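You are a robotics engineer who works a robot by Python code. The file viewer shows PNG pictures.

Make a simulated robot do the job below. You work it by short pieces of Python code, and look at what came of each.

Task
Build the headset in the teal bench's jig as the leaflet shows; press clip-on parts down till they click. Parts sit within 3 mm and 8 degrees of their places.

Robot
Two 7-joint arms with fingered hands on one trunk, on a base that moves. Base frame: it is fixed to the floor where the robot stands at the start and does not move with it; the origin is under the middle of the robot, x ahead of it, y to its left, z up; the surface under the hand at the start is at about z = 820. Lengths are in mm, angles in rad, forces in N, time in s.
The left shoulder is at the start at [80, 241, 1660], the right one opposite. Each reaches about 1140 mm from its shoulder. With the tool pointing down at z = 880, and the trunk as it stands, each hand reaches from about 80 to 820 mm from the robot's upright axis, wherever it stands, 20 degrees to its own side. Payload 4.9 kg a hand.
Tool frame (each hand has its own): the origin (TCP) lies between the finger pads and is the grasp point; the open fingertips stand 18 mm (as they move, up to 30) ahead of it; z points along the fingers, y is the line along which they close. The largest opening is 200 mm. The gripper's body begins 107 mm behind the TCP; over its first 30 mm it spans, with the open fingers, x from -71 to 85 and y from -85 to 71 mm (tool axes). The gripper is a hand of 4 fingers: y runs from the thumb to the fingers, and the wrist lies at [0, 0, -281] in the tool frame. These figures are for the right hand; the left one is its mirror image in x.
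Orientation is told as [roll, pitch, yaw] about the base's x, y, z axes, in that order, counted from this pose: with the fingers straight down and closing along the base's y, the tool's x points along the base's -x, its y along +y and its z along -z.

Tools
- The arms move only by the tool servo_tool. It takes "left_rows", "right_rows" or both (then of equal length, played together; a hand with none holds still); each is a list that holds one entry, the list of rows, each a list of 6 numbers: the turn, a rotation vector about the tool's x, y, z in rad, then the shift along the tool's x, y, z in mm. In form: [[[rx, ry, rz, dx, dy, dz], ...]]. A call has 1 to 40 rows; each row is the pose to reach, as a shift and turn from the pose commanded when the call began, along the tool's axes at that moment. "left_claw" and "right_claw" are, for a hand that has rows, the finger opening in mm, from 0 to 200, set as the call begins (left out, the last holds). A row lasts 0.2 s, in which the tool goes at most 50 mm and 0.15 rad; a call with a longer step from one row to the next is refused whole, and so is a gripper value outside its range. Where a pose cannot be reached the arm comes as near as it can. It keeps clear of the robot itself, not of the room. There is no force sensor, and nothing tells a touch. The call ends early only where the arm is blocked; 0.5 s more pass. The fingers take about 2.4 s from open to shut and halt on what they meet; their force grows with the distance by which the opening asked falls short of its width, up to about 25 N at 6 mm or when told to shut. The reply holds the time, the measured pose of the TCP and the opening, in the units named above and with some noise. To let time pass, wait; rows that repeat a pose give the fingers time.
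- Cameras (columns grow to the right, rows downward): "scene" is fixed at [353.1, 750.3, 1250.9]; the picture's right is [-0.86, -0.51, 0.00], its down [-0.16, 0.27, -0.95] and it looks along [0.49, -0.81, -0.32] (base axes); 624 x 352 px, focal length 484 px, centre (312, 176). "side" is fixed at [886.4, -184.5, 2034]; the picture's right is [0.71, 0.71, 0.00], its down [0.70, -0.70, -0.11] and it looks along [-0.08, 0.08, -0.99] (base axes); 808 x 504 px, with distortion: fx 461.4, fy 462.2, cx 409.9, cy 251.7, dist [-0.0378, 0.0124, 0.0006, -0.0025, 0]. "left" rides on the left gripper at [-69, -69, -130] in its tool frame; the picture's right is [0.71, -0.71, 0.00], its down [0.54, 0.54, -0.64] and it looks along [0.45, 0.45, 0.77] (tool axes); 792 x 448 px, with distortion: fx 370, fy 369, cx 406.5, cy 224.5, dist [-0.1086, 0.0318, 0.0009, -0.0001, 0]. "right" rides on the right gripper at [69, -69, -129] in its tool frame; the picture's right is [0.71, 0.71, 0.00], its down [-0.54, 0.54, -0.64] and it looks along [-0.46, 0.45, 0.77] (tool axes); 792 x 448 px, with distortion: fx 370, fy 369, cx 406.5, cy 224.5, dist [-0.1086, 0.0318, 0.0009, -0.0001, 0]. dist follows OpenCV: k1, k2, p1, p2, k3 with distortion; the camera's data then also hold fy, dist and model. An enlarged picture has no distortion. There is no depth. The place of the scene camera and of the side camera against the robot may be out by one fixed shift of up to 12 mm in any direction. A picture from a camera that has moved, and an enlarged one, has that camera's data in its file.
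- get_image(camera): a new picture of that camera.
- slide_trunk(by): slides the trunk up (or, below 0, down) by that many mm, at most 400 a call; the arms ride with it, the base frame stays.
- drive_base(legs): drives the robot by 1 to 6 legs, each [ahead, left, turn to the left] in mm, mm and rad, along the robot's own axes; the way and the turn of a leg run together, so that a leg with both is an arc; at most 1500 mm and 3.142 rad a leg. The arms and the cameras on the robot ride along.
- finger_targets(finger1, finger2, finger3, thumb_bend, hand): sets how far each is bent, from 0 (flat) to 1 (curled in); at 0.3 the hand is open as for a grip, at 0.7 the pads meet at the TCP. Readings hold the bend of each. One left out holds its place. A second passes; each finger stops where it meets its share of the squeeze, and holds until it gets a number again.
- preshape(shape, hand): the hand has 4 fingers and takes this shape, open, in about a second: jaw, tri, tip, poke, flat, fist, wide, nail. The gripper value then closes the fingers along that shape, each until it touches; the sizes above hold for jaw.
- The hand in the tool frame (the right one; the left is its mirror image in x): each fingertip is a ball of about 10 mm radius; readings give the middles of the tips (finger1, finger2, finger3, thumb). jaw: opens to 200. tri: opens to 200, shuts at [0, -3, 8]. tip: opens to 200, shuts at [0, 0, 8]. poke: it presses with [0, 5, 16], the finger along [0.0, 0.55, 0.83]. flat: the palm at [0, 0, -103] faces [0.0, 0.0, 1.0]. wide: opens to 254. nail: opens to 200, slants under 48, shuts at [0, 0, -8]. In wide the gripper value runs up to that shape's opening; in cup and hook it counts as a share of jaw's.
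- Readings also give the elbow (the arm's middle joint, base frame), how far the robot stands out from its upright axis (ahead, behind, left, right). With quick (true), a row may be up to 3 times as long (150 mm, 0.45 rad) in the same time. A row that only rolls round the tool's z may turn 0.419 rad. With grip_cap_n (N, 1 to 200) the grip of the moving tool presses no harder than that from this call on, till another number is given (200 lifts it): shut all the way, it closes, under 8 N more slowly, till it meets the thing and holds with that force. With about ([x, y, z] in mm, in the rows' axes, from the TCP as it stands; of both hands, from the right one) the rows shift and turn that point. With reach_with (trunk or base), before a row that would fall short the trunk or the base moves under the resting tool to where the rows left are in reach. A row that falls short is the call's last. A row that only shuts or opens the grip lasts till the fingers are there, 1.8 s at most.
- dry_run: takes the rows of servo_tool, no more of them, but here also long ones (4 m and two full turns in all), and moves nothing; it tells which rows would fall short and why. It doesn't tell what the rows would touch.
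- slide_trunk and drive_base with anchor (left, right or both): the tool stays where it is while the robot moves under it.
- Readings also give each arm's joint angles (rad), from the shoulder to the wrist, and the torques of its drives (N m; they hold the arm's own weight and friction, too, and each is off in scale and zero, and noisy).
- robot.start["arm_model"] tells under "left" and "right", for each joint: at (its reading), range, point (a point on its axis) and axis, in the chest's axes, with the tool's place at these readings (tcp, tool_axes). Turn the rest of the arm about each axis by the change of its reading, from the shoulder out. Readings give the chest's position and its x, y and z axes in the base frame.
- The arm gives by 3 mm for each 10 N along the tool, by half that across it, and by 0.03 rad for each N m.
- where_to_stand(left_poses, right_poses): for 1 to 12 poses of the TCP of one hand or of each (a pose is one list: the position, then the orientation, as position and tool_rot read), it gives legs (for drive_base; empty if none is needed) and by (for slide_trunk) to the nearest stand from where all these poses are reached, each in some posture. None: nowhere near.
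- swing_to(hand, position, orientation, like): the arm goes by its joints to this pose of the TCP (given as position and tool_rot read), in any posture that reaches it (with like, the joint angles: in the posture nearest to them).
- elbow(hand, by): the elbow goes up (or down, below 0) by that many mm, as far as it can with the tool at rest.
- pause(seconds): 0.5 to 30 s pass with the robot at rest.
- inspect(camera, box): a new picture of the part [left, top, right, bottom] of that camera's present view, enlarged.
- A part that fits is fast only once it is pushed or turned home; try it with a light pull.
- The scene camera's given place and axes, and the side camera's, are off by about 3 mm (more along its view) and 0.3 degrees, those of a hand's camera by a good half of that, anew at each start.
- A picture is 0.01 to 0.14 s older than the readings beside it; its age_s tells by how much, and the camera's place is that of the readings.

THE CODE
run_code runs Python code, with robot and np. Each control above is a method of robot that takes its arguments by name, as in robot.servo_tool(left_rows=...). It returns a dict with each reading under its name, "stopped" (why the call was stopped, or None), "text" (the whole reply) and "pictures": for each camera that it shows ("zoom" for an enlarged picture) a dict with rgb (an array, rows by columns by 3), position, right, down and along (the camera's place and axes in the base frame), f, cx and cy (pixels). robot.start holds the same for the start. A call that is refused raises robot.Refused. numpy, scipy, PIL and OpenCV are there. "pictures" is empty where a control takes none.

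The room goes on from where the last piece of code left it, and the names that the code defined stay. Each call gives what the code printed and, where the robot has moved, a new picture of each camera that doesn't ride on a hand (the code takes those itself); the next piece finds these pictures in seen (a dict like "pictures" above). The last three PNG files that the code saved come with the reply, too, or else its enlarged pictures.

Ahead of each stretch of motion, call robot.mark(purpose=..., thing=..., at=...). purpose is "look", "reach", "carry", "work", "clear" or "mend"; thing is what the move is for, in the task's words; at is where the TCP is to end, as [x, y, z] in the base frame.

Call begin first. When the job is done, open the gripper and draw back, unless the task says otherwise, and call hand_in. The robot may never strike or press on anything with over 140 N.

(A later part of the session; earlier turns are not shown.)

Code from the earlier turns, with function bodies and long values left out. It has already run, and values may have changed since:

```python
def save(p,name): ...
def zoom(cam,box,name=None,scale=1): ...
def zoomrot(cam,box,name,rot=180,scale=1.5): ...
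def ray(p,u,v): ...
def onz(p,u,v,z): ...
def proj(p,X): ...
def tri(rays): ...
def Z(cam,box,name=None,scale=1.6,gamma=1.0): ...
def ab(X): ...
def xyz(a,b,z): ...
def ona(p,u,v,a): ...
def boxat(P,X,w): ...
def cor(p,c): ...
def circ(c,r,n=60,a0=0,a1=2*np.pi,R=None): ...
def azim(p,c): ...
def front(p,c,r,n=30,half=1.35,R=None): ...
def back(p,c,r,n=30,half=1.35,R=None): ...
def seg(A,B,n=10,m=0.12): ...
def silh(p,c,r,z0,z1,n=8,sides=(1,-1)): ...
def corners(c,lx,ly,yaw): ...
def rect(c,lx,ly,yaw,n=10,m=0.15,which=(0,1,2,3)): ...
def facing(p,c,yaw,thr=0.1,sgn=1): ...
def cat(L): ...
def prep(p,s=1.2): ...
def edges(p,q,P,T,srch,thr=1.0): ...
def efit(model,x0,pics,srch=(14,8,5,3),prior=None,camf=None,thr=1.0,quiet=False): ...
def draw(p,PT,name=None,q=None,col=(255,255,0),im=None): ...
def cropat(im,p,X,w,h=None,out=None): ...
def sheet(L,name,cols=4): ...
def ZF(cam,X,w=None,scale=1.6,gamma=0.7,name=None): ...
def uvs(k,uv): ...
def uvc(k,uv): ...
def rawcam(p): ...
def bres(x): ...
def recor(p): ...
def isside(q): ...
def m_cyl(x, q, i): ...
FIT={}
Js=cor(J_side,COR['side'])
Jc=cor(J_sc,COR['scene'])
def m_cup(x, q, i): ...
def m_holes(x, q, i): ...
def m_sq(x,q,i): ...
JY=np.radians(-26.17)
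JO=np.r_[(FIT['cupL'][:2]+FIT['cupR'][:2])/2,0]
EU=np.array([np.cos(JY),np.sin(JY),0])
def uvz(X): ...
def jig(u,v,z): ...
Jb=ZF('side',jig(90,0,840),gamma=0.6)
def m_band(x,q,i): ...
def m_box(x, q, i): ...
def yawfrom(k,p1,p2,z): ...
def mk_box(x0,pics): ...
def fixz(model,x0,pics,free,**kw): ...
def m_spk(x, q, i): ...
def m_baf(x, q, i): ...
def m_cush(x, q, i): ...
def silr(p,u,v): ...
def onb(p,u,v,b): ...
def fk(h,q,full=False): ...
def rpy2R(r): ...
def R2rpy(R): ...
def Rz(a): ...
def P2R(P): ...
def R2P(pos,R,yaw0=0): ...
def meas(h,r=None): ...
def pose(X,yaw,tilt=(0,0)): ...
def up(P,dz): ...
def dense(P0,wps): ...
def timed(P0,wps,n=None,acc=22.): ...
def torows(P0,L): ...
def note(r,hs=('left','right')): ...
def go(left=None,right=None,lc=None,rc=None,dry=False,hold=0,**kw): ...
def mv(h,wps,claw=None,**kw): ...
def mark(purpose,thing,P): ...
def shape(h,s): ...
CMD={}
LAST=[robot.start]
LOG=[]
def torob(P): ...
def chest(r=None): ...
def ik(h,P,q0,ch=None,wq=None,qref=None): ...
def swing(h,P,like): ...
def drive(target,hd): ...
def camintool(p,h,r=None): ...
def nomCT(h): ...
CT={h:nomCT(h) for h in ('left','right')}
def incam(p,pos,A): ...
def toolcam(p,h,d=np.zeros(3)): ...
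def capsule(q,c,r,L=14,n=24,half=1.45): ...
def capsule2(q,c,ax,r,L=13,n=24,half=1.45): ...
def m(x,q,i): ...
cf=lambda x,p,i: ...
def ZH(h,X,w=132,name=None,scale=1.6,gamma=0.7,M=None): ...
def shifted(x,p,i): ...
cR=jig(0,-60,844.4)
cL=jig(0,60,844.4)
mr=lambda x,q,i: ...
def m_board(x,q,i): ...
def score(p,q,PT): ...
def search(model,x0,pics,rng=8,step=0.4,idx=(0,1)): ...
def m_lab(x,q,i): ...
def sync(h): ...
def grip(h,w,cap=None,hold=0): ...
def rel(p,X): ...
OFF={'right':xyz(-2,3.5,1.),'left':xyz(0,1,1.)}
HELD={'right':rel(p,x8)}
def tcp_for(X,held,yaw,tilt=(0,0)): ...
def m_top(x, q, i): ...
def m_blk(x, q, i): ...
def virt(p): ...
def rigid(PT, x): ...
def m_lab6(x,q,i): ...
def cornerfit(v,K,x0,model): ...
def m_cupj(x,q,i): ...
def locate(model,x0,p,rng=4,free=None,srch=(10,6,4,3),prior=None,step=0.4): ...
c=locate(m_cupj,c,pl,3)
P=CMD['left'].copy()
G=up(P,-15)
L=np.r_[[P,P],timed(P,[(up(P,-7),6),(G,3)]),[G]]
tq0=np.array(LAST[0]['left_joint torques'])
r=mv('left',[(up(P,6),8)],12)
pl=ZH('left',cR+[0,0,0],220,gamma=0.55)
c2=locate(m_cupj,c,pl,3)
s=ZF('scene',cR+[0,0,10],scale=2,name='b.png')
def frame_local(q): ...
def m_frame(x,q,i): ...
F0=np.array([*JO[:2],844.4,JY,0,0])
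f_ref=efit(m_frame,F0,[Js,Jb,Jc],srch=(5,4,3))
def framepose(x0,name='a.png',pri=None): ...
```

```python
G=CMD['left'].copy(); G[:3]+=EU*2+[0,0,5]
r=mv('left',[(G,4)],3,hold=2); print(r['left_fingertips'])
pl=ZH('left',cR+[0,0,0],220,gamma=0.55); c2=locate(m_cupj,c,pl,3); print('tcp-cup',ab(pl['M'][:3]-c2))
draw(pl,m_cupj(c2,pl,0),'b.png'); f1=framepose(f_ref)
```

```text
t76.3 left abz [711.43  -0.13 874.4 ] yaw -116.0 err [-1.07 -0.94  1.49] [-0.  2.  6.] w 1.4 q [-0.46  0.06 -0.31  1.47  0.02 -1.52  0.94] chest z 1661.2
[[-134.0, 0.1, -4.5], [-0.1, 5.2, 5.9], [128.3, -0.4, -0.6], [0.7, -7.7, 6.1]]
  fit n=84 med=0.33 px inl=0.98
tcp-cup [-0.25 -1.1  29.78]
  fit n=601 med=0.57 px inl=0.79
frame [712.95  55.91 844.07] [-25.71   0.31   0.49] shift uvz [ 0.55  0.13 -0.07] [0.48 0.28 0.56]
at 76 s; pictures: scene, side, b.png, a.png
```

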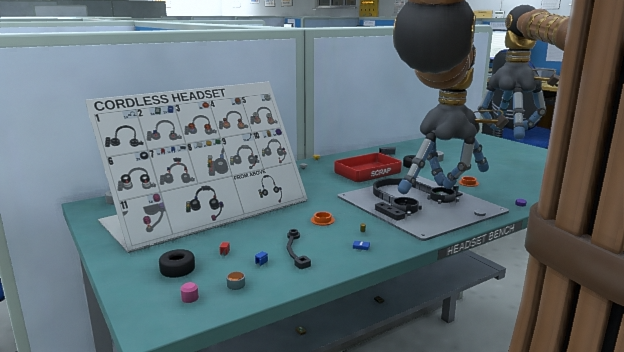

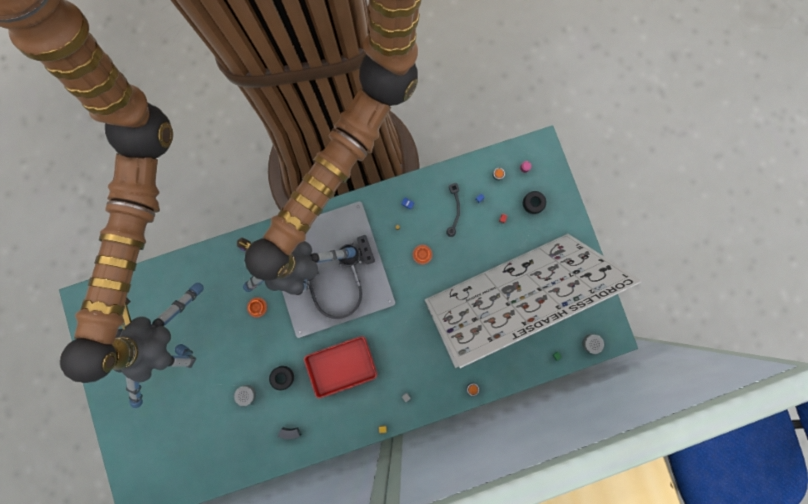

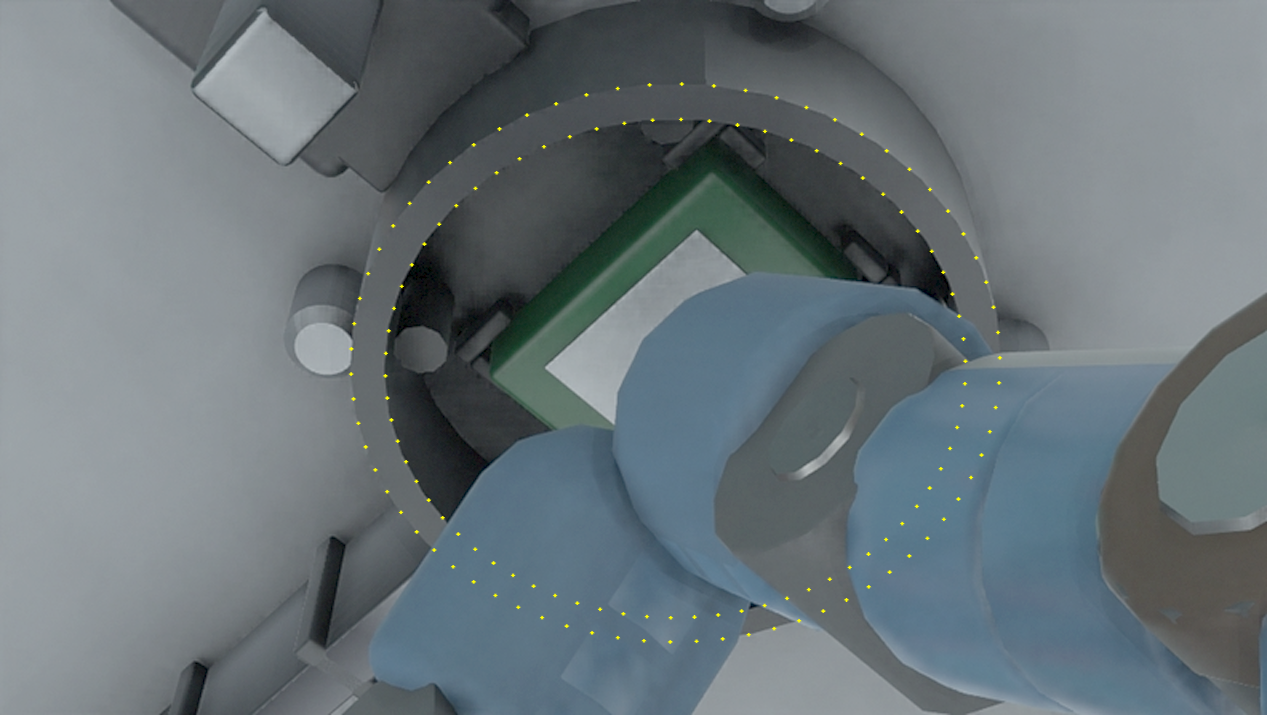

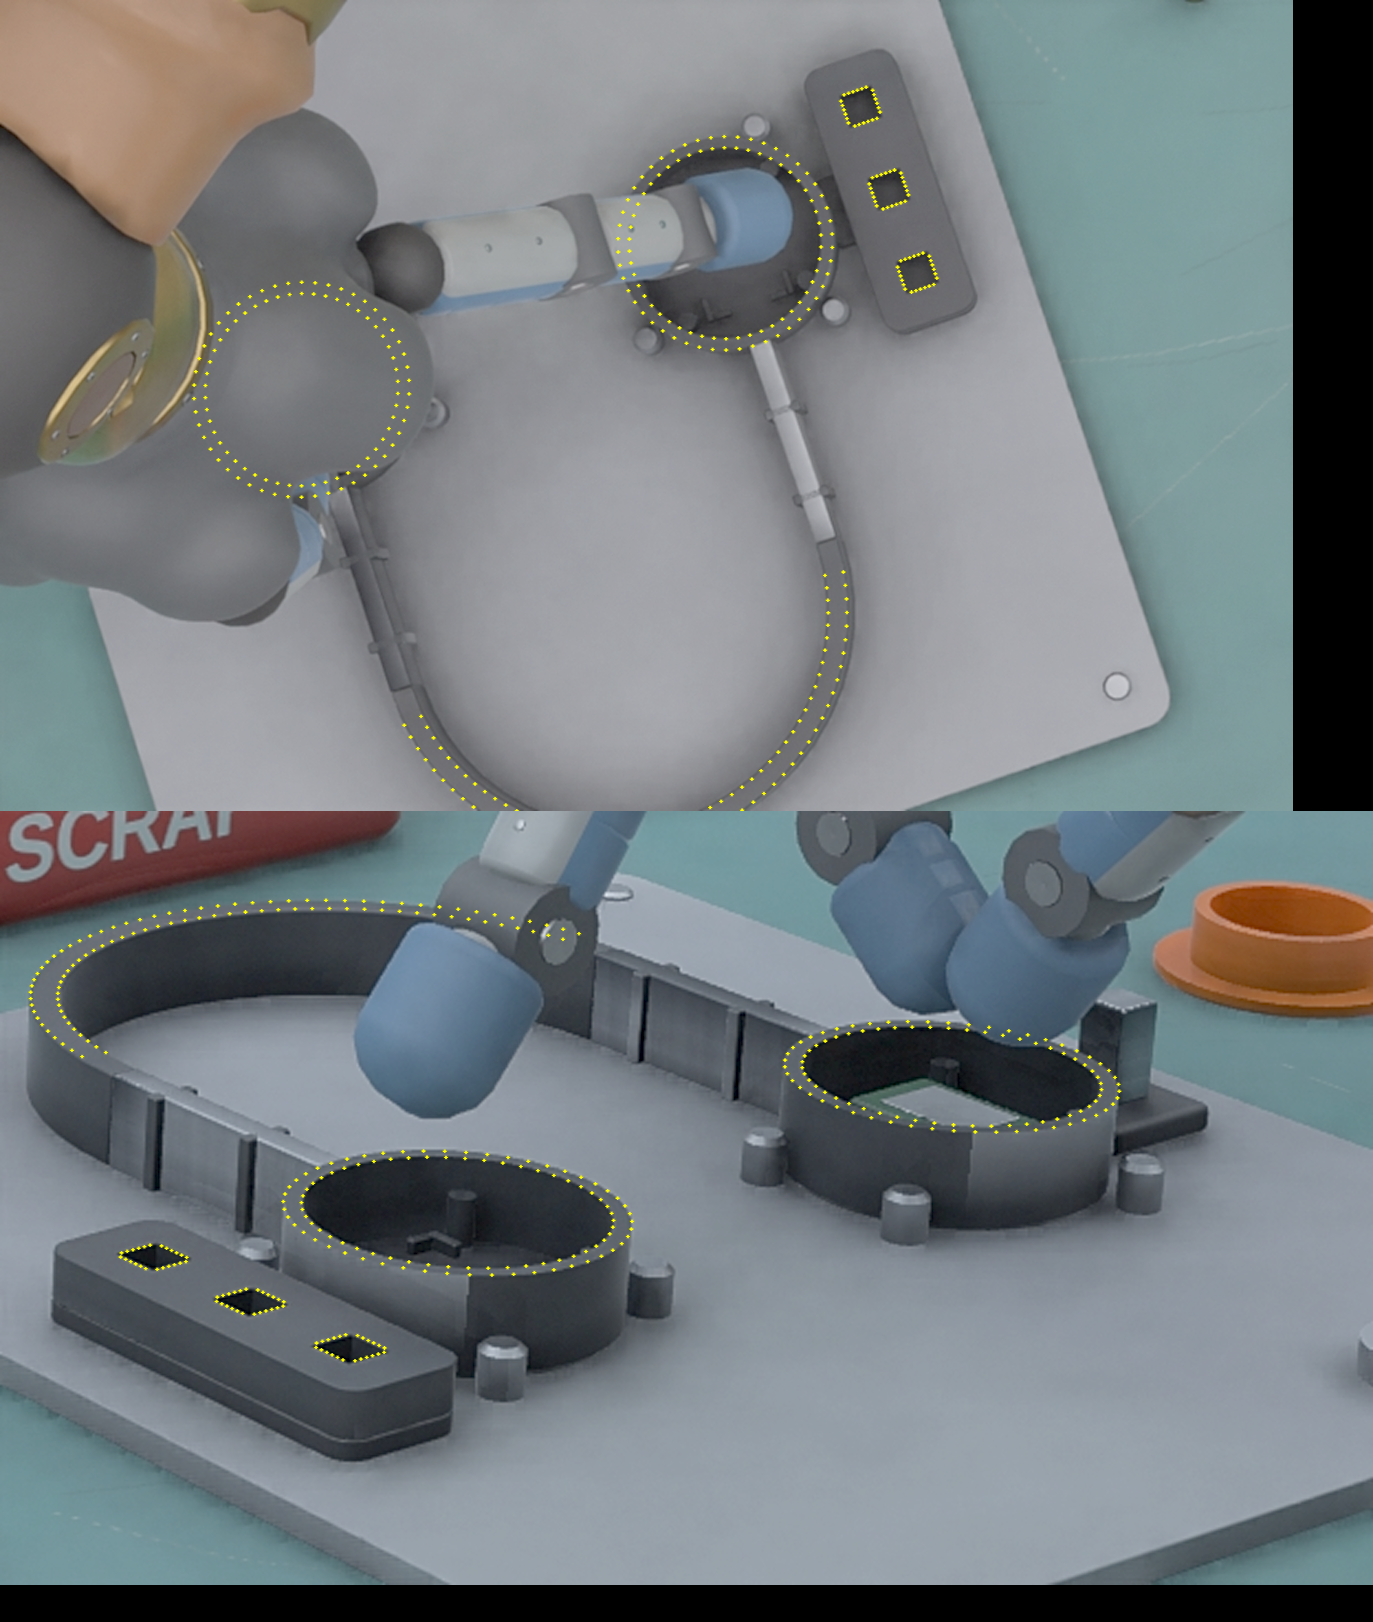

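```python
sync('left'); P=CMD['left'].copy(); G=P.copy(); G[:3]=c2+EU*1.2+[0,0,2.8]
mark('work','circuit board',G)
tq0=np.array(LAST[0]['left_joint torques'])
r=mv('left',[(up(G,11),8,3),(G,3)]); print(r['left_fingertips'],np.array(r['left_joint torques'])-tq0)
pl=ZH('left',cR+[0,0,0],220,gamma=0.55); c3=locate(m_cupj,c2,pl,3); print('tcp-cup',ab(pl['M'][:3]-c3))
draw(pl,m_cupj(c3,pl,0),'a.png'); s=ZF('scene',cR+[0,0,10],scale=2,name='b.png')
```

```text
t77.9 left abz [714.79   1.43 855.1 ] yaw -116.0 err [ 1.91 -0.44  7.68] [-2.  3. -0.] w 1.7 q [-0.46  0.07 -0.31  1.41  0.02 -1.47  0.93] chest z 1661.6
[[-115.6, -0.2, 7.2], [-0.1, 5.2, 5.9], [118.6, 0.6, 4.8], [-0.1, -7.1, 6.5]] [ 0.63 -8.36  0.53 -8.24 -0.25  1.05 -0.01]
  fit n=96 med=0.48 px inl=0.92
tcp-cup [ 1.96  0.3  11.72]
at 78 s; pictures: scene, side, a.png, b.png
```

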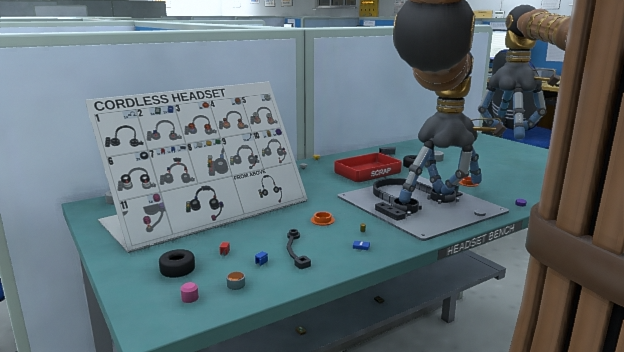

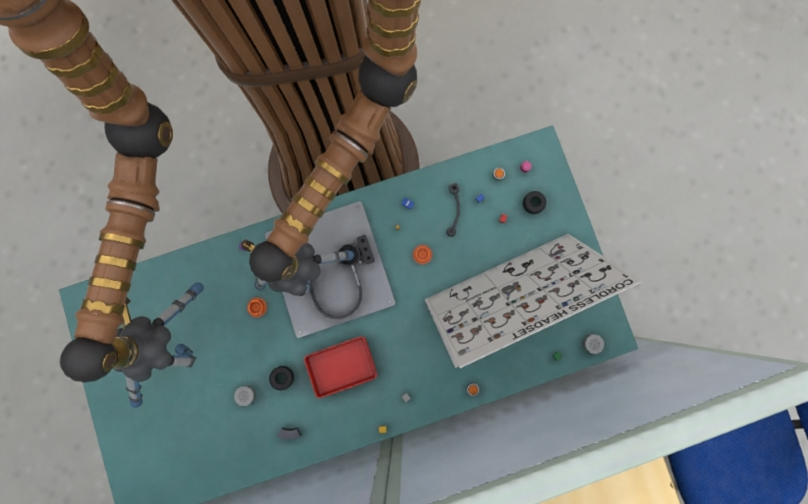

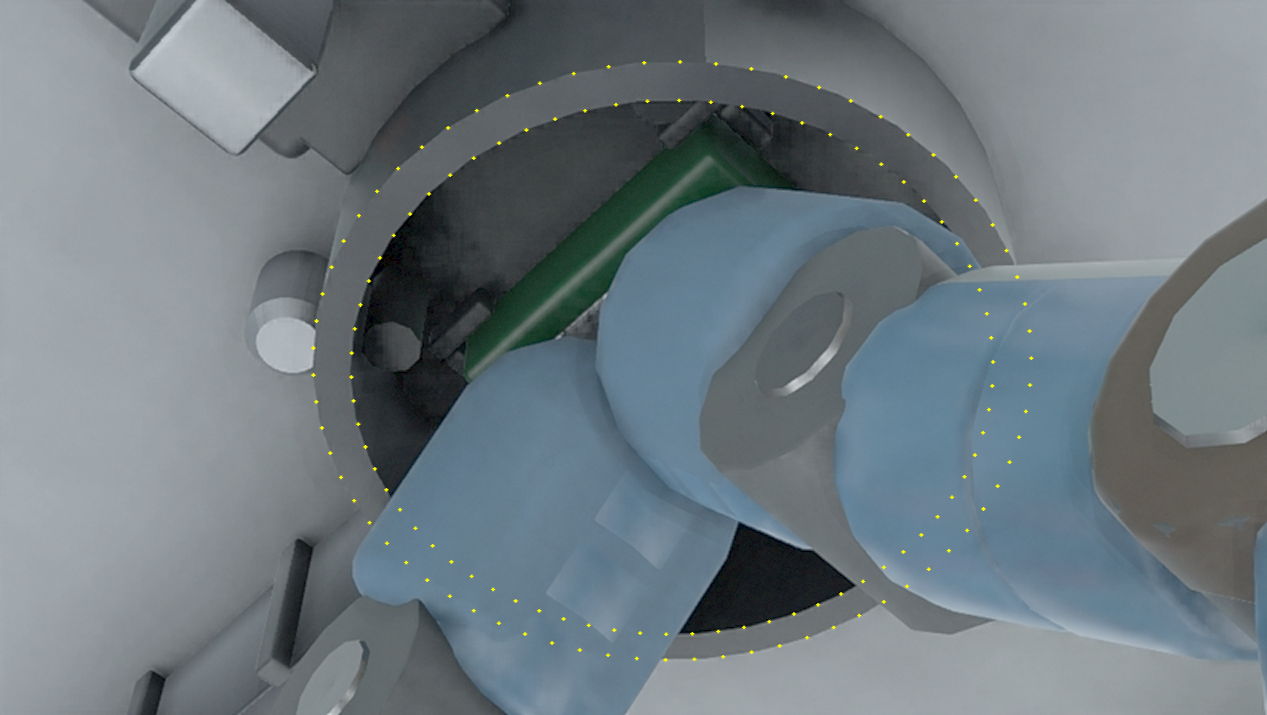

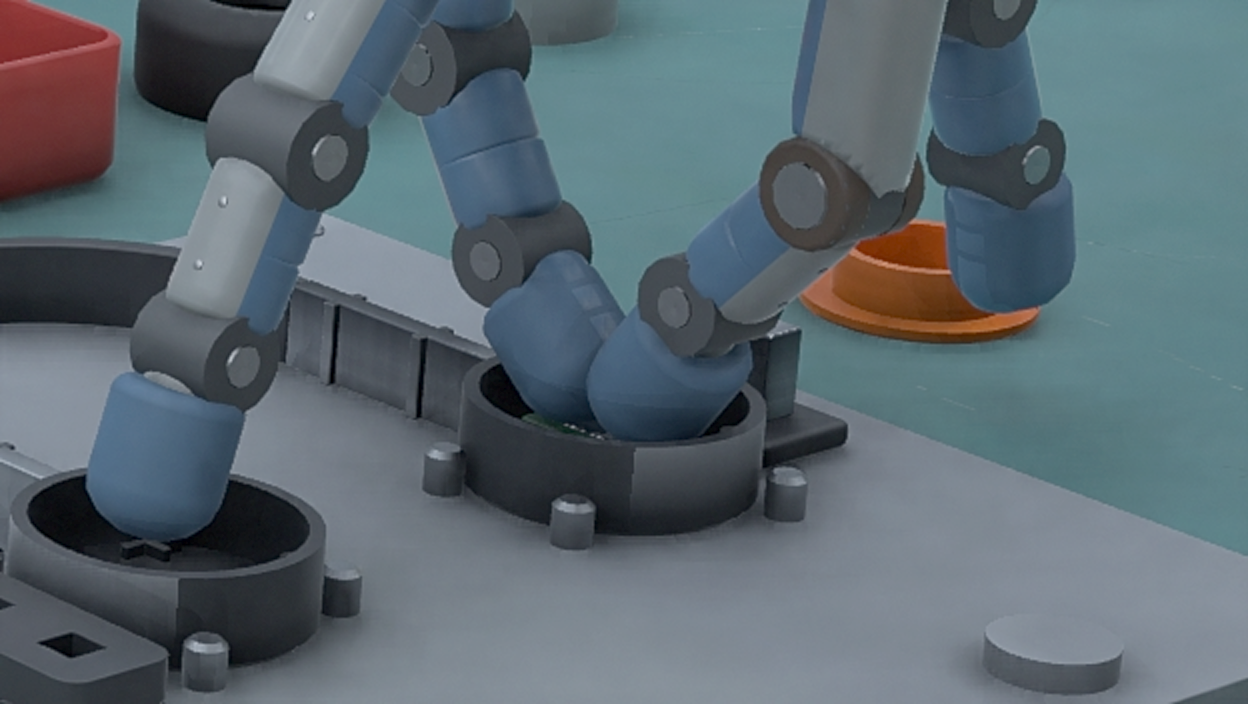

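```python
P=CMD['left']; yA=FIT['battery'][3]-np.pi/2
def tiltfor(yaw,ang):  # raise the spare finger on the hand's -v side at yaw=JY-90deg
    return (Rz(yaw)@[0,1,0]*(-ang))[:2]
G=pose(np.r_[FIT['battery'][:2],884]+OFF['left']*[1,1,0],yA)
mark('reach','battery',G)
r=mv('left',[(up(P,48),16,15),(up(G,12),45,30),(G,30)])
shape('left','nail')
G2=pose(G[:3]-[0,0,34],yA,tiltfor(yA,0.042))
r=mv('left',[(G2,5)],40,grip_cap_n=200.); print(r['left_fingertips'])
M=meas('left'); print([ab(M[:3]+P2R(M)@np.array(t)) for t in r['left_fingertips']])
pl=ZH('left',FIT['battery'][:3]+[0,0,5],240,'a.png',gamma=0.6); s=ZF('side',cR,name='b.png')
```

```text
t80.9 left abz [629.73 310.69 882.8 ] yaw -74.1 err [ 3.18 -0.61 -1.2 ] [ 4.  1. -0.] w 1.2 q [-0.2  -0.52  0.02  1.98  0.01 -1.46  1.07] chest z 1660.7
t81.8 left abz [629.37 310.52 882.9 ] yaw -74.3 err [ 2.78 -0.61 -1.1 ] [ 4.  1. -2.] w 186.2 q [-0.2  -0.52  0.02  1.98  0.01 -1.46  1.07] chest z 1660.7
[[-145.6, -0.5, -12.1], [-0.6, 106.6, 9.8], [143.6, -0.6, -10.8], [0.1, -103.9, 10.0]] [0.0, 0.32, 0.0, 0.33]
t84.0 left abz [628.66 311.95 848.4 ] yaw -74.3 err [ 2.78  0.99 -1.6 ] [ 5. -2. -2.] w 94.9 q [-0.19 -0.52  0.03  1.89  0.03 -1.33  1.05] chest z 1660.7
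[[-145.6, -0.5, -12.1], [-0.3, 51.5, 8.4], [142.8, -0.4, -11.2], [-1.0, -64.5, 8.4]]
[array([725.47, 203.96, 866.02]), array([667.31, 346.03, 840.17]), array([532.41, 417.87, 854.17]), array([581.7 , 267.75, 839.85])]
at 85 s; pictures: scene, side, a.png, b.png
```

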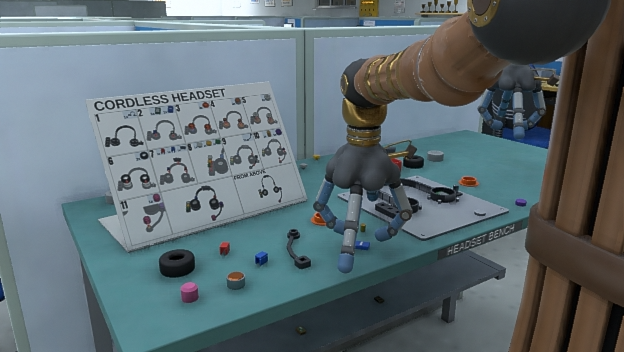

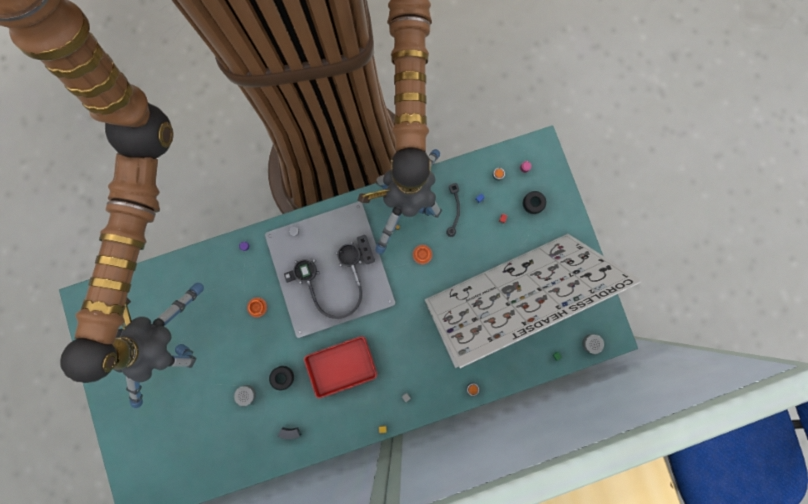

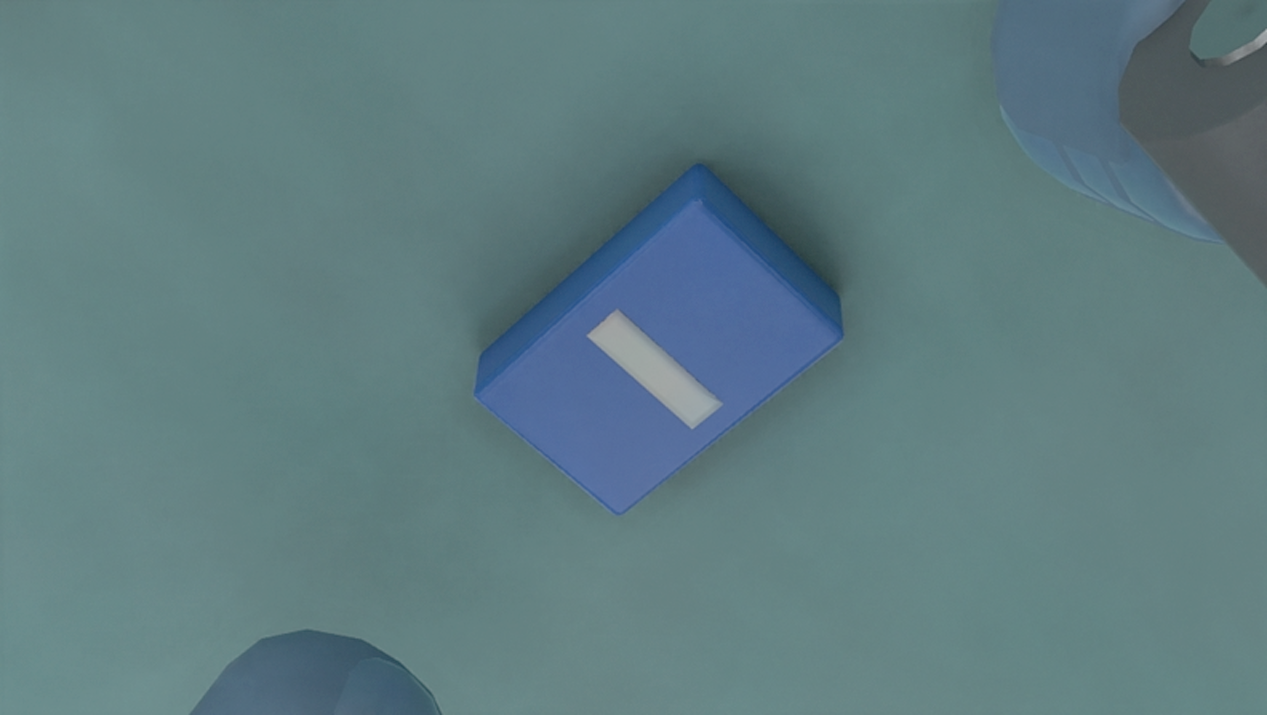

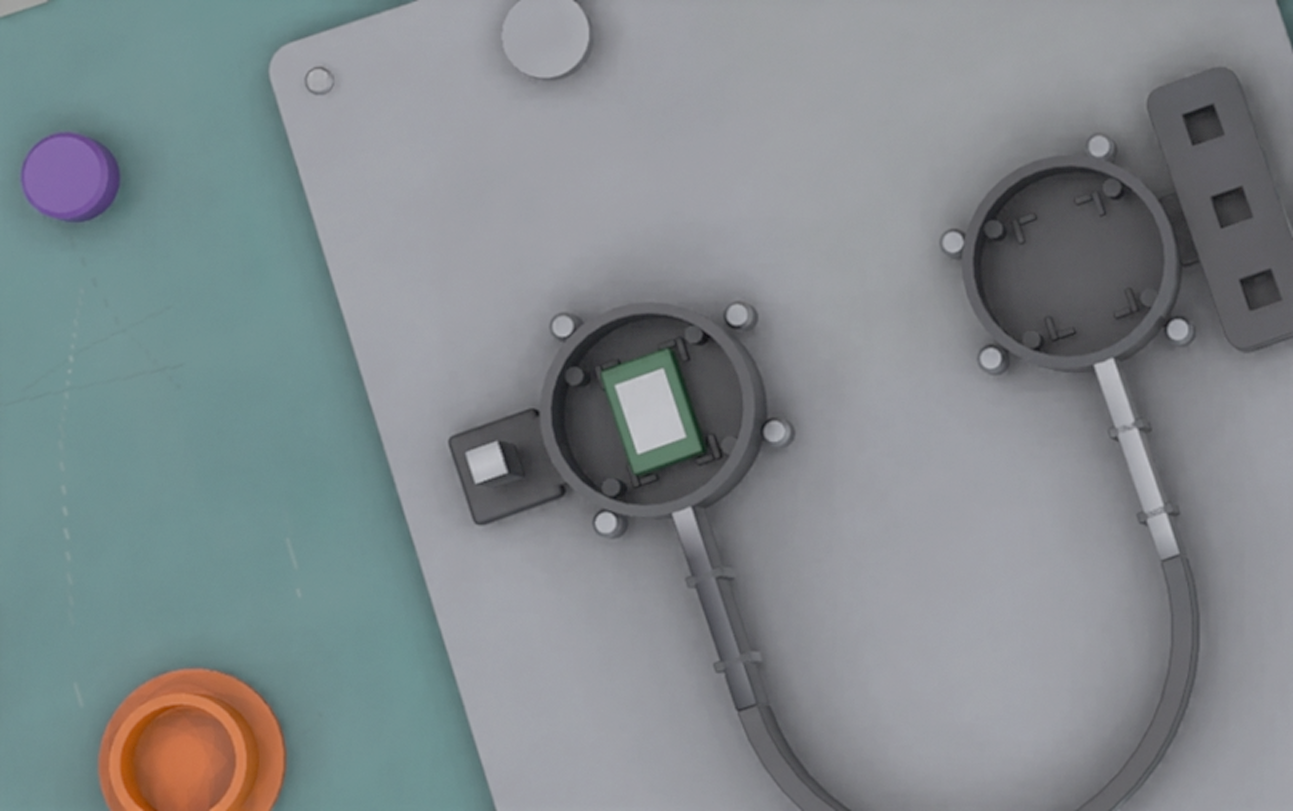

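```python
def mk_blk(x0,q0,bev=0.25):
    f=facing(q0,x0[:3],x0[3],0.2); b=tuple(k for k in range(4) if k not in f)
    def m(x,q,i): # pos(3),yaw,tx,ty,lx,ly,h
        return rigid(cat([rect([0,0,-bev],x[6]-bev,x[7]-bev,0,12,0.1,b),rect([0,0,-x[8]+bev],x[6]-bev,x[7]-bev,0,12,0.1,f)]),x)
    return m
pl=ZH('left',FIT['battery'][:3]+[0,0,5],240,gamma=0.6)
x0=np.r_[FIT['battery'][:2]+OFF['left'][:2],827.5,FIT['battery'][3],0,0,30,20,7.5]; m=mk_blk(x0,pl)
xx=locate(m,x0,pl,5,free=(0,1,2,3)); print(ab(xx[:3]),np.degrees(xx[3]),rel(pl,xx))
x2=fixz(m,xx,[pl],(0,1,2,3,8),srch=(4,3)); print(ab(x2[:3]),x2[8],rel(pl,x2))
draw(pl,m(x2,pl,0),'a.png'); print(robot.dry_run(left_rows=[[[0,0,0,0,0,0]]])['text'])
```

```text
fit n=48 med=0.24 px inl=0.98
[627.14 309.62 824.96] 15.517993748591692 [ 0.18 -2.76 23.44]
  fit n=48 med=0.24 px inl=0.98
[627.14 309.56 825.04] 7.456507928633097 [ 0.13 -2.8  23.36]
every row is in reach
left fingertips at the last pose, as now bent (base frame): [[740.0, -139.0, 868.0], [730.0, 8.0, 857.0], [662.0, 138.0, 853.0], [667.0, -10.0, 853.0]]
at 85 s; pictures: scene, side, a.png
```

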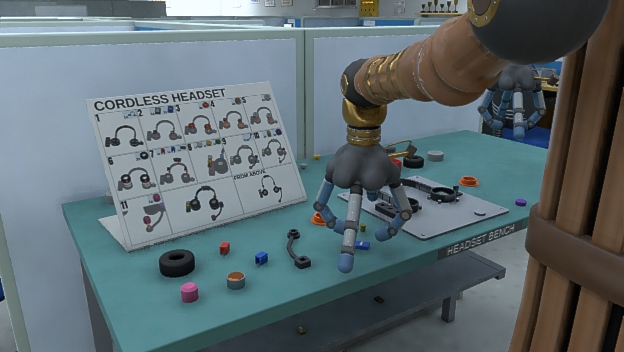

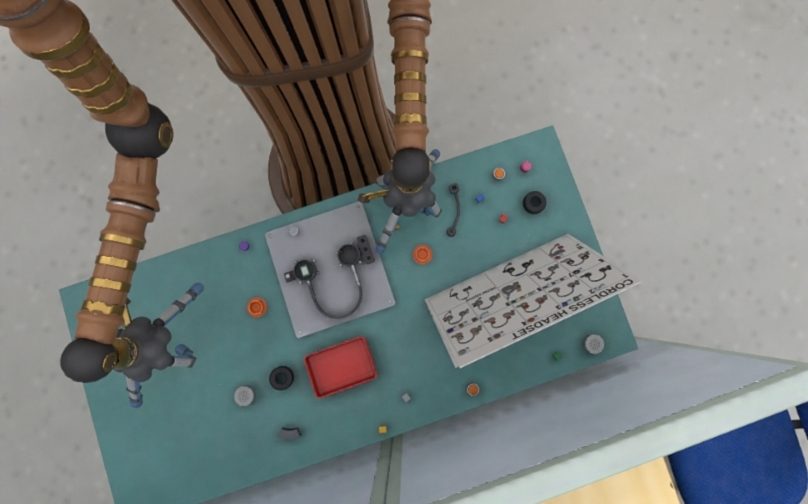

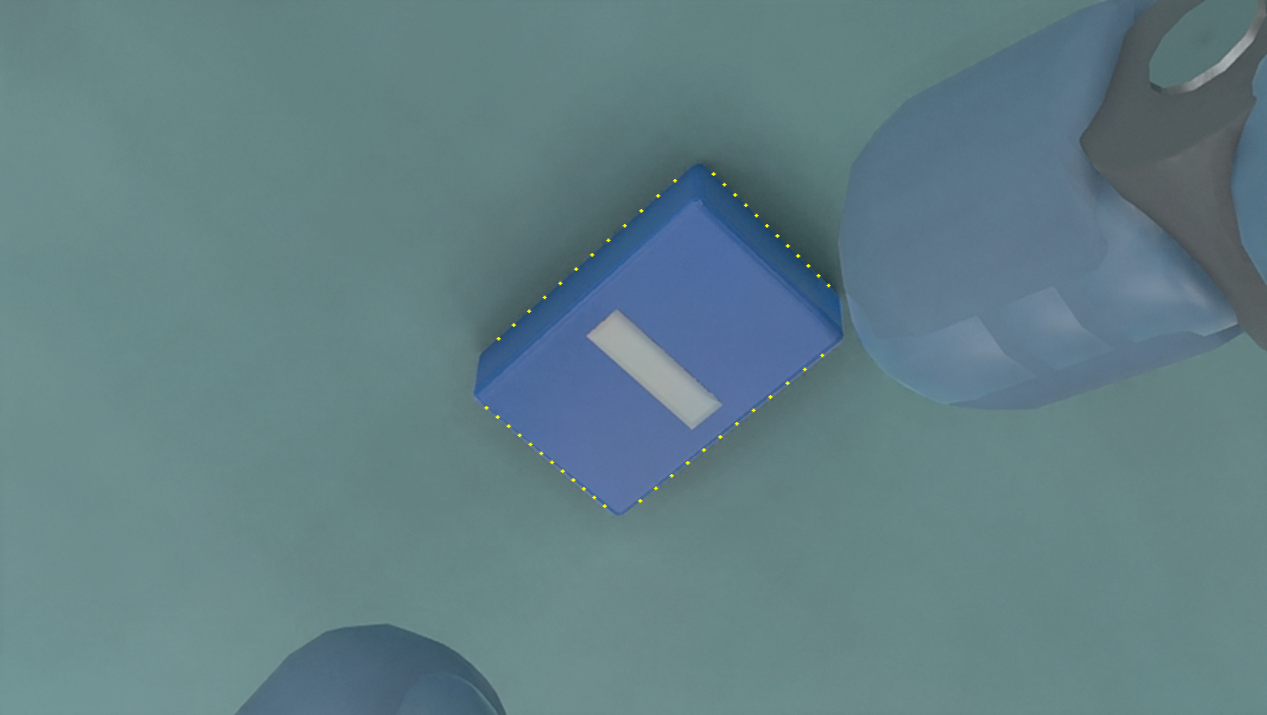

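```python
CT['right']=(CT['right'][0]+[0,0,0.8],CT['right'][1]); CT['left']=(CT['left'][0]+[0,0,-0.5],CT['left'][1])
pl=ZH('left',FIT['battery'][:3]+[0,0,5],240,gamma=0.6)
x0=x2.copy(); x0[2]=826.8; x0[8]=7.5; xx=locate(m,x0,pl,4,free=(0,1,3,6,7)); print(ab(xx[:3]),xx[6:],rel(pl,xx)); BT=xx.copy()
sync('left')
G=tcp_for(np.r_[xx[:2],820],np.array([0,-0.5,0.9]),xx[3]-np.pi/2,tiltfor(yA,0.042))
mark('reach','battery',G)
r=mv('left',[(up(G,12),8,4),(G,4)]); print(r['left_fingertips'],r['left_joint torques'],LOG[-2][2]['left_joint torques'])
pl=ZH('left',xx[:3],240,gamma=0.6); x2=locate(m,xx,pl,3,free=(0,1,2,3)); print(rel(pl,x2)); draw(pl,m(x2,pl,0),'a.png')
```

```text
fit n=48 med=0.21 px inl=0.98
[627.02 308.91 826.8 ] [29.73 19.94  7.5 ] [-0.34 -3.32 21.62]
t86.6 left abz [626.54 307.89 822.5 ] yaw -74.8 err [-1.36 -0.87  1.6 ] [ 5. -2. -2.] w 39.8 q [-0.19 -0.5   0.02  1.81  0.03 -1.28  1.05] chest z 1660.7
[[-143.4, 0.2, -10.5], [0.0, 28.3, -7.5], [144.5, 0.4, -12.3], [0.3, -29.8, -8.4]] [-0.29, -0.77, 3.86, 8.94, 0.02, 0.55, -0.4] [-0.34, -1.24, 3.8, 9.47, 0.02, 0.5, -0.41]
  fit n=48 med=0.56 px inl=0.90
[ 0.25  1.42 -5.76]
at 87 s; pictures: scene, side, a.png
```

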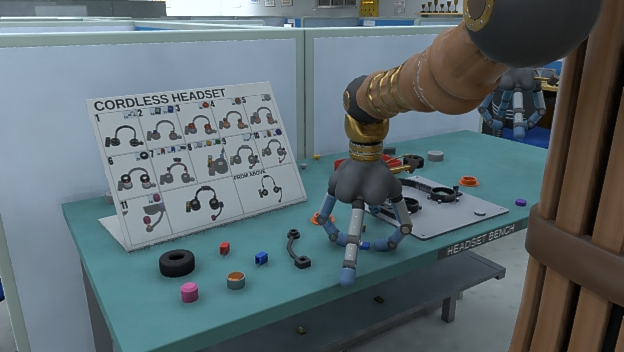

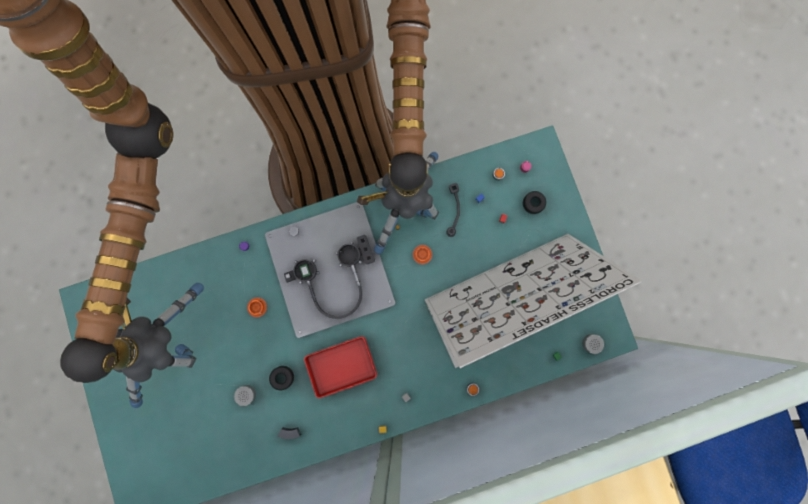

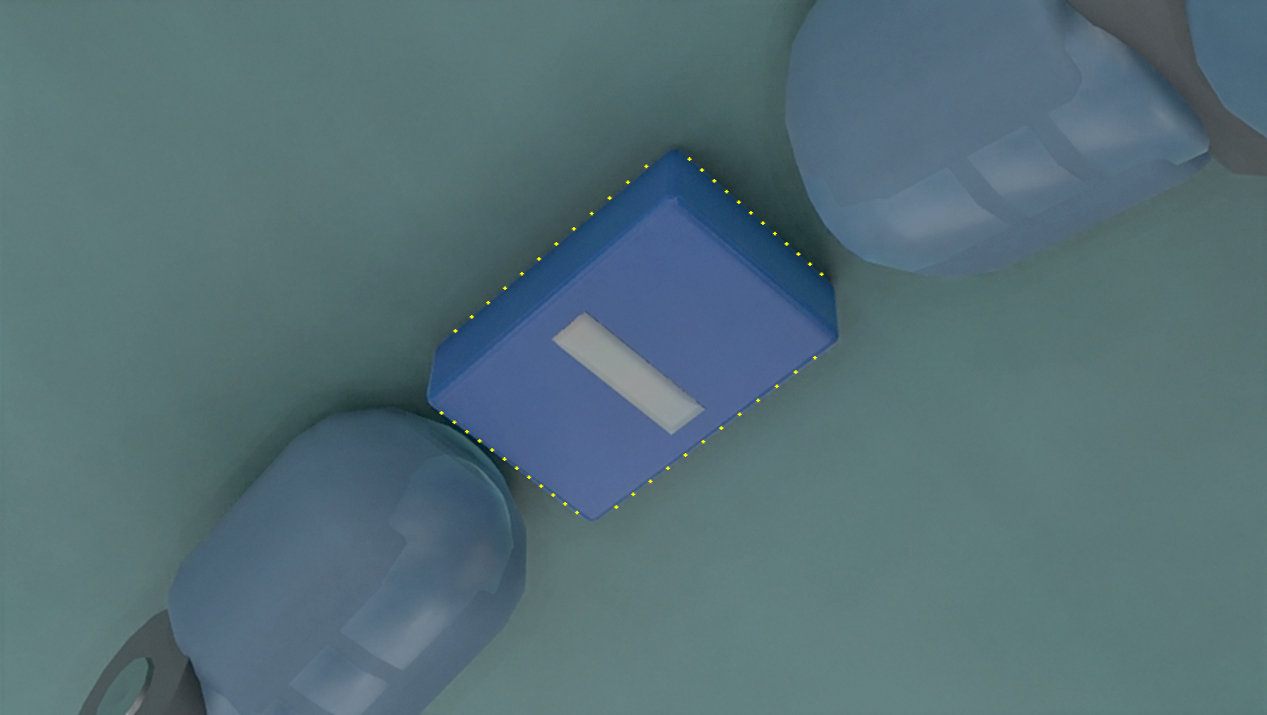

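```python
G=up(CMD['left'],-1.2); G[:3]+=P2R(G)@[0,1.5,0]
r=mv('left',[(G,3)],0,grip_cap_n=5.,hold=2); print(r['left_fingertips'],r['left_joint torques'])
mark('carry','battery',cL+[0,0,3])
r=mv('left',[(up(G,24),8)]); print(r['left_fingertips'])
pl=ZH('left',xx[:3]+[0,0,22],220,gamma=0.6); x3=locate(m,x2+np.r_[0,0,22,np.zeros(6)],pl,3,free=(0,1,2,3,4,5)); print(rel(pl,x3),np.degrees(x3[3:6])); draw(pl,m(x3,pl,0),'a.png')
s=ZF('scene',x3[:3],name='b.png',scale=2)
```

```text
t87.7 left abz [627.48 309.36 821.2 ] yaw -74.9 err [-1.3  -0.36  1.5 ] [ 6.  0. -3.] w 28.3 q [-0.19 -0.5   0.02  1.81  0.03 -1.28  1.04] chest z 1660.7
[[-136.9, 0.1, -6.6], [0.0, 23.1, -9.0], [140.0, -0.2, -7.7], [-0.6, -22.6, -9.8]] [-0.29, -0.83, 4.01, 8.24, -0.05, 0.58, -0.4]
t89.0 left abz [627.17 308.65 844.2 ] yaw -74.8 err [-1.9  -0.86  0.5 ] [ 5. -1. -2.] w 27.5 q [-0.2  -0.52  0.03  1.88  0.03 -1.32  1.05] chest z 1661.1
[[-128.5, -0.5, 0.6], [0.0, 23.1, -9.0], [126.8, 0.0, 1.1], [0.2, -23.6, -8.4]]
  fit n=36 med=0.25 px inl=0.89
[ 0.29 -0.82 -5.7 ] [15.27 -1.47 -0.93]
at 89 s; pictures: scene, side, a.png, b.png
```

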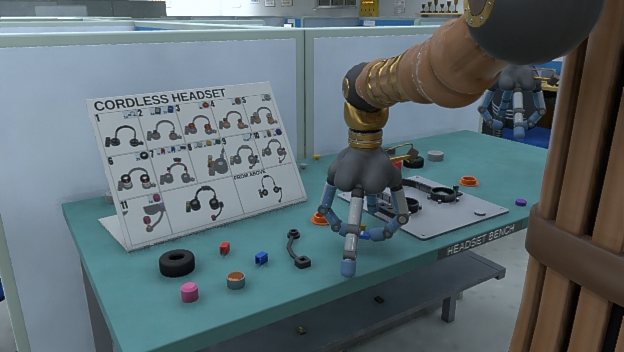

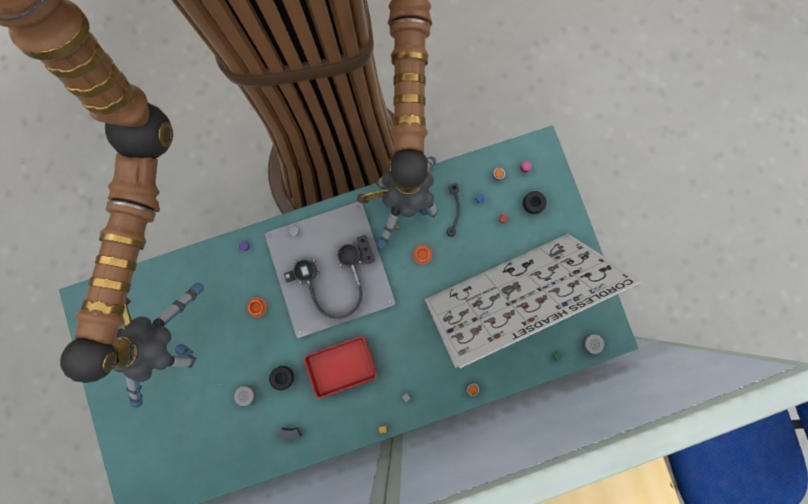

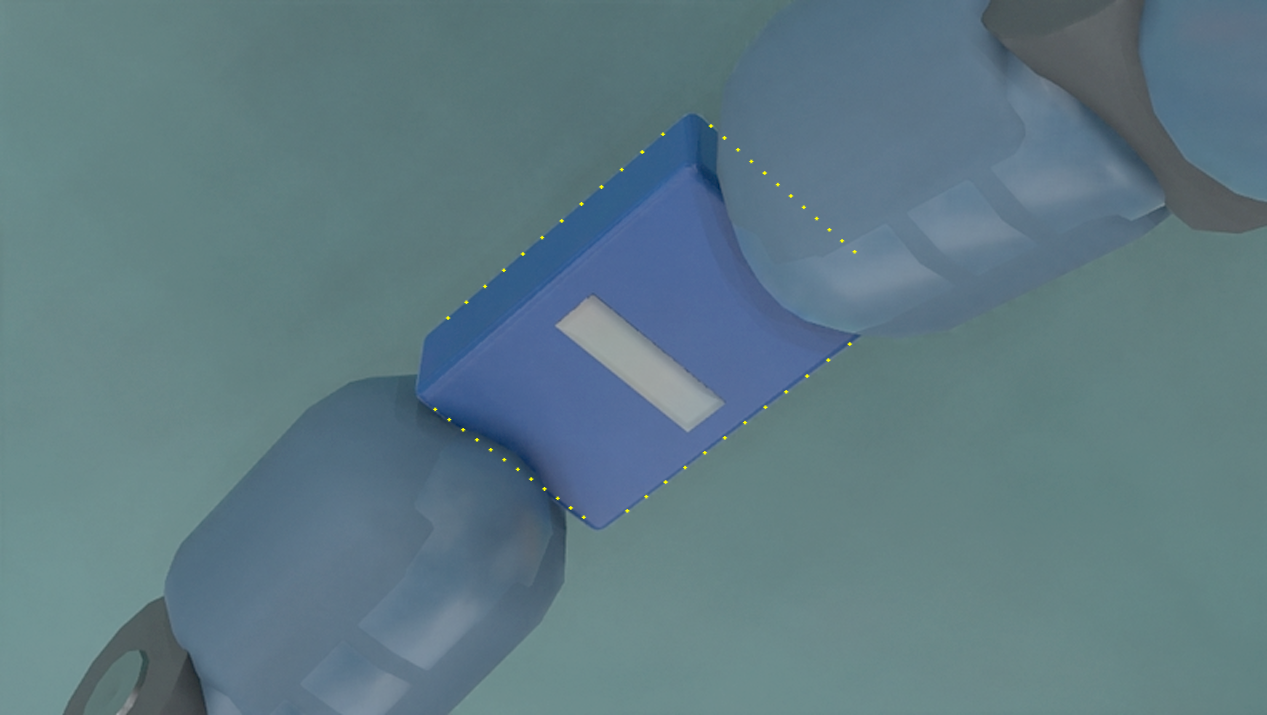

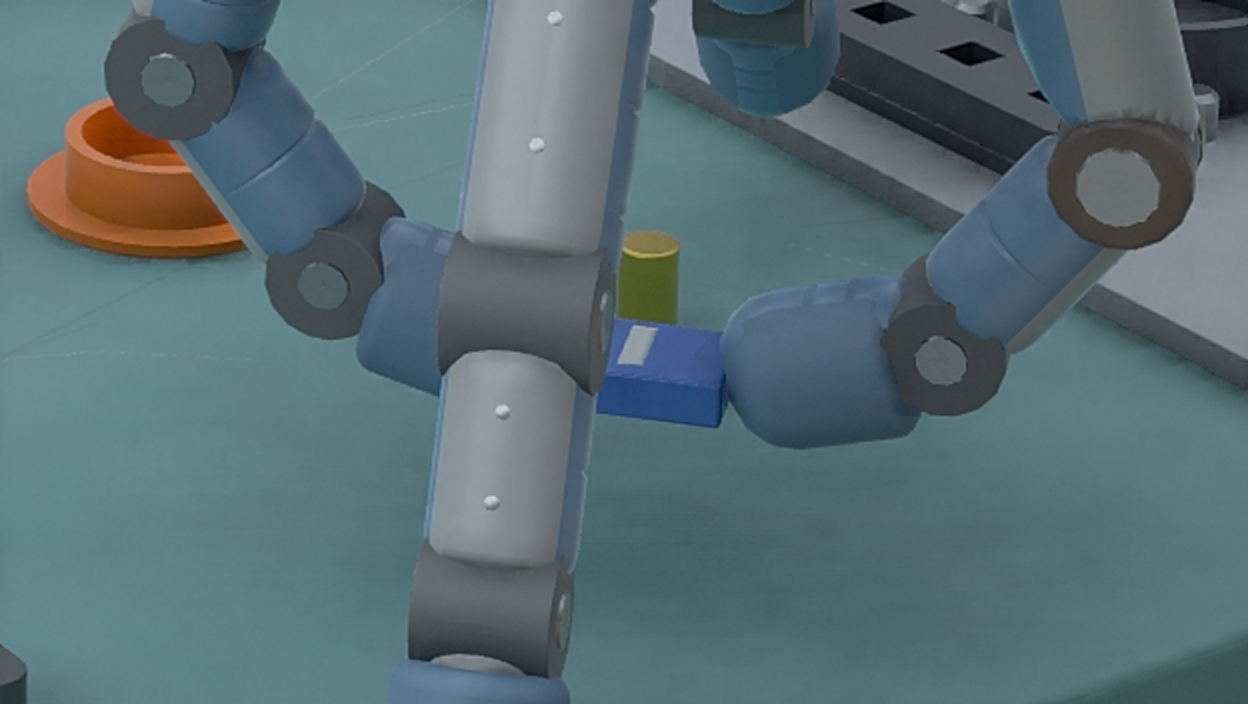

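```python
HELD['left']=rel(pl,x3); FY=f1[3]
cL=f1[:3]+Rz(FY)@[0,60,0]; cR=f1[:3]+Rz(FY)@[0,-60,0]
sync('left'); P=CMD['left']
yw=FY-np.pi/2; T=tcp_for(cL+OFF['left']*[1,1,0],HELD['left'],yw,tiltfor(yw,0.042)); T[2]=862
W1=P+(T-P)*0.1; W1[2]=878
r=mv('left',[(W1,12,15),(up(T,16),28,14),(T,10)]); print(r['left_fingertips'])
pl=ZH('left',cL+[0,0,8],260,gamma=0.55); M=pl['M']
c=locate(m_cupj,cL+OFF['left'],pl,5)
x0=x3.copy(); x0[:3]=M[:3]+P2R(M)@HELD['left']; x0[3:6]=[FY,0,0]; m=mk_blk(x0,pl)
b=locate(m,x0,pl,2,free=(0,1,2,3,4,5)); print(np.degrees(b[3:6]-[FY,0,0]),'rel',rel(pl,b),'part-cup',ab(b[:3]-c),'off',ab(c-cL))
draw(pl,cat([m_cupj(c,pl,0),m(b,pl,0)]),'a.png'); s=ZF('scene',cL+[0,0,10],name='b.png',scale=2)
```

```text
t91.9 left abz [710.74 120.27 862.7 ] yaw -115.5 err [-0.33  0.04  0.7 ] [0. 1. 5.] w 27.5 q [-0.39 -0.16 -0.12  1.66  0.01 -1.48  0.69] chest z 1660.5
[[-128.5, -0.5, 0.6], [0.0, 23.1, -9.0], [121.1, 0.0, 3.2], [0.2, -23.6, -8.4]]
  fit n=93 med=0.33 px inl=0.94
  fit n=37 med=0.22 px inl=0.95
[1.29 1.58 1.82] rel [-0.31 -0.57 -6.36] part-cup [ 0.15 -0.46 24.68] off [-2.27  4.78  0.31]
at 92 s; pictures: scene, side, a.png, b.png
```

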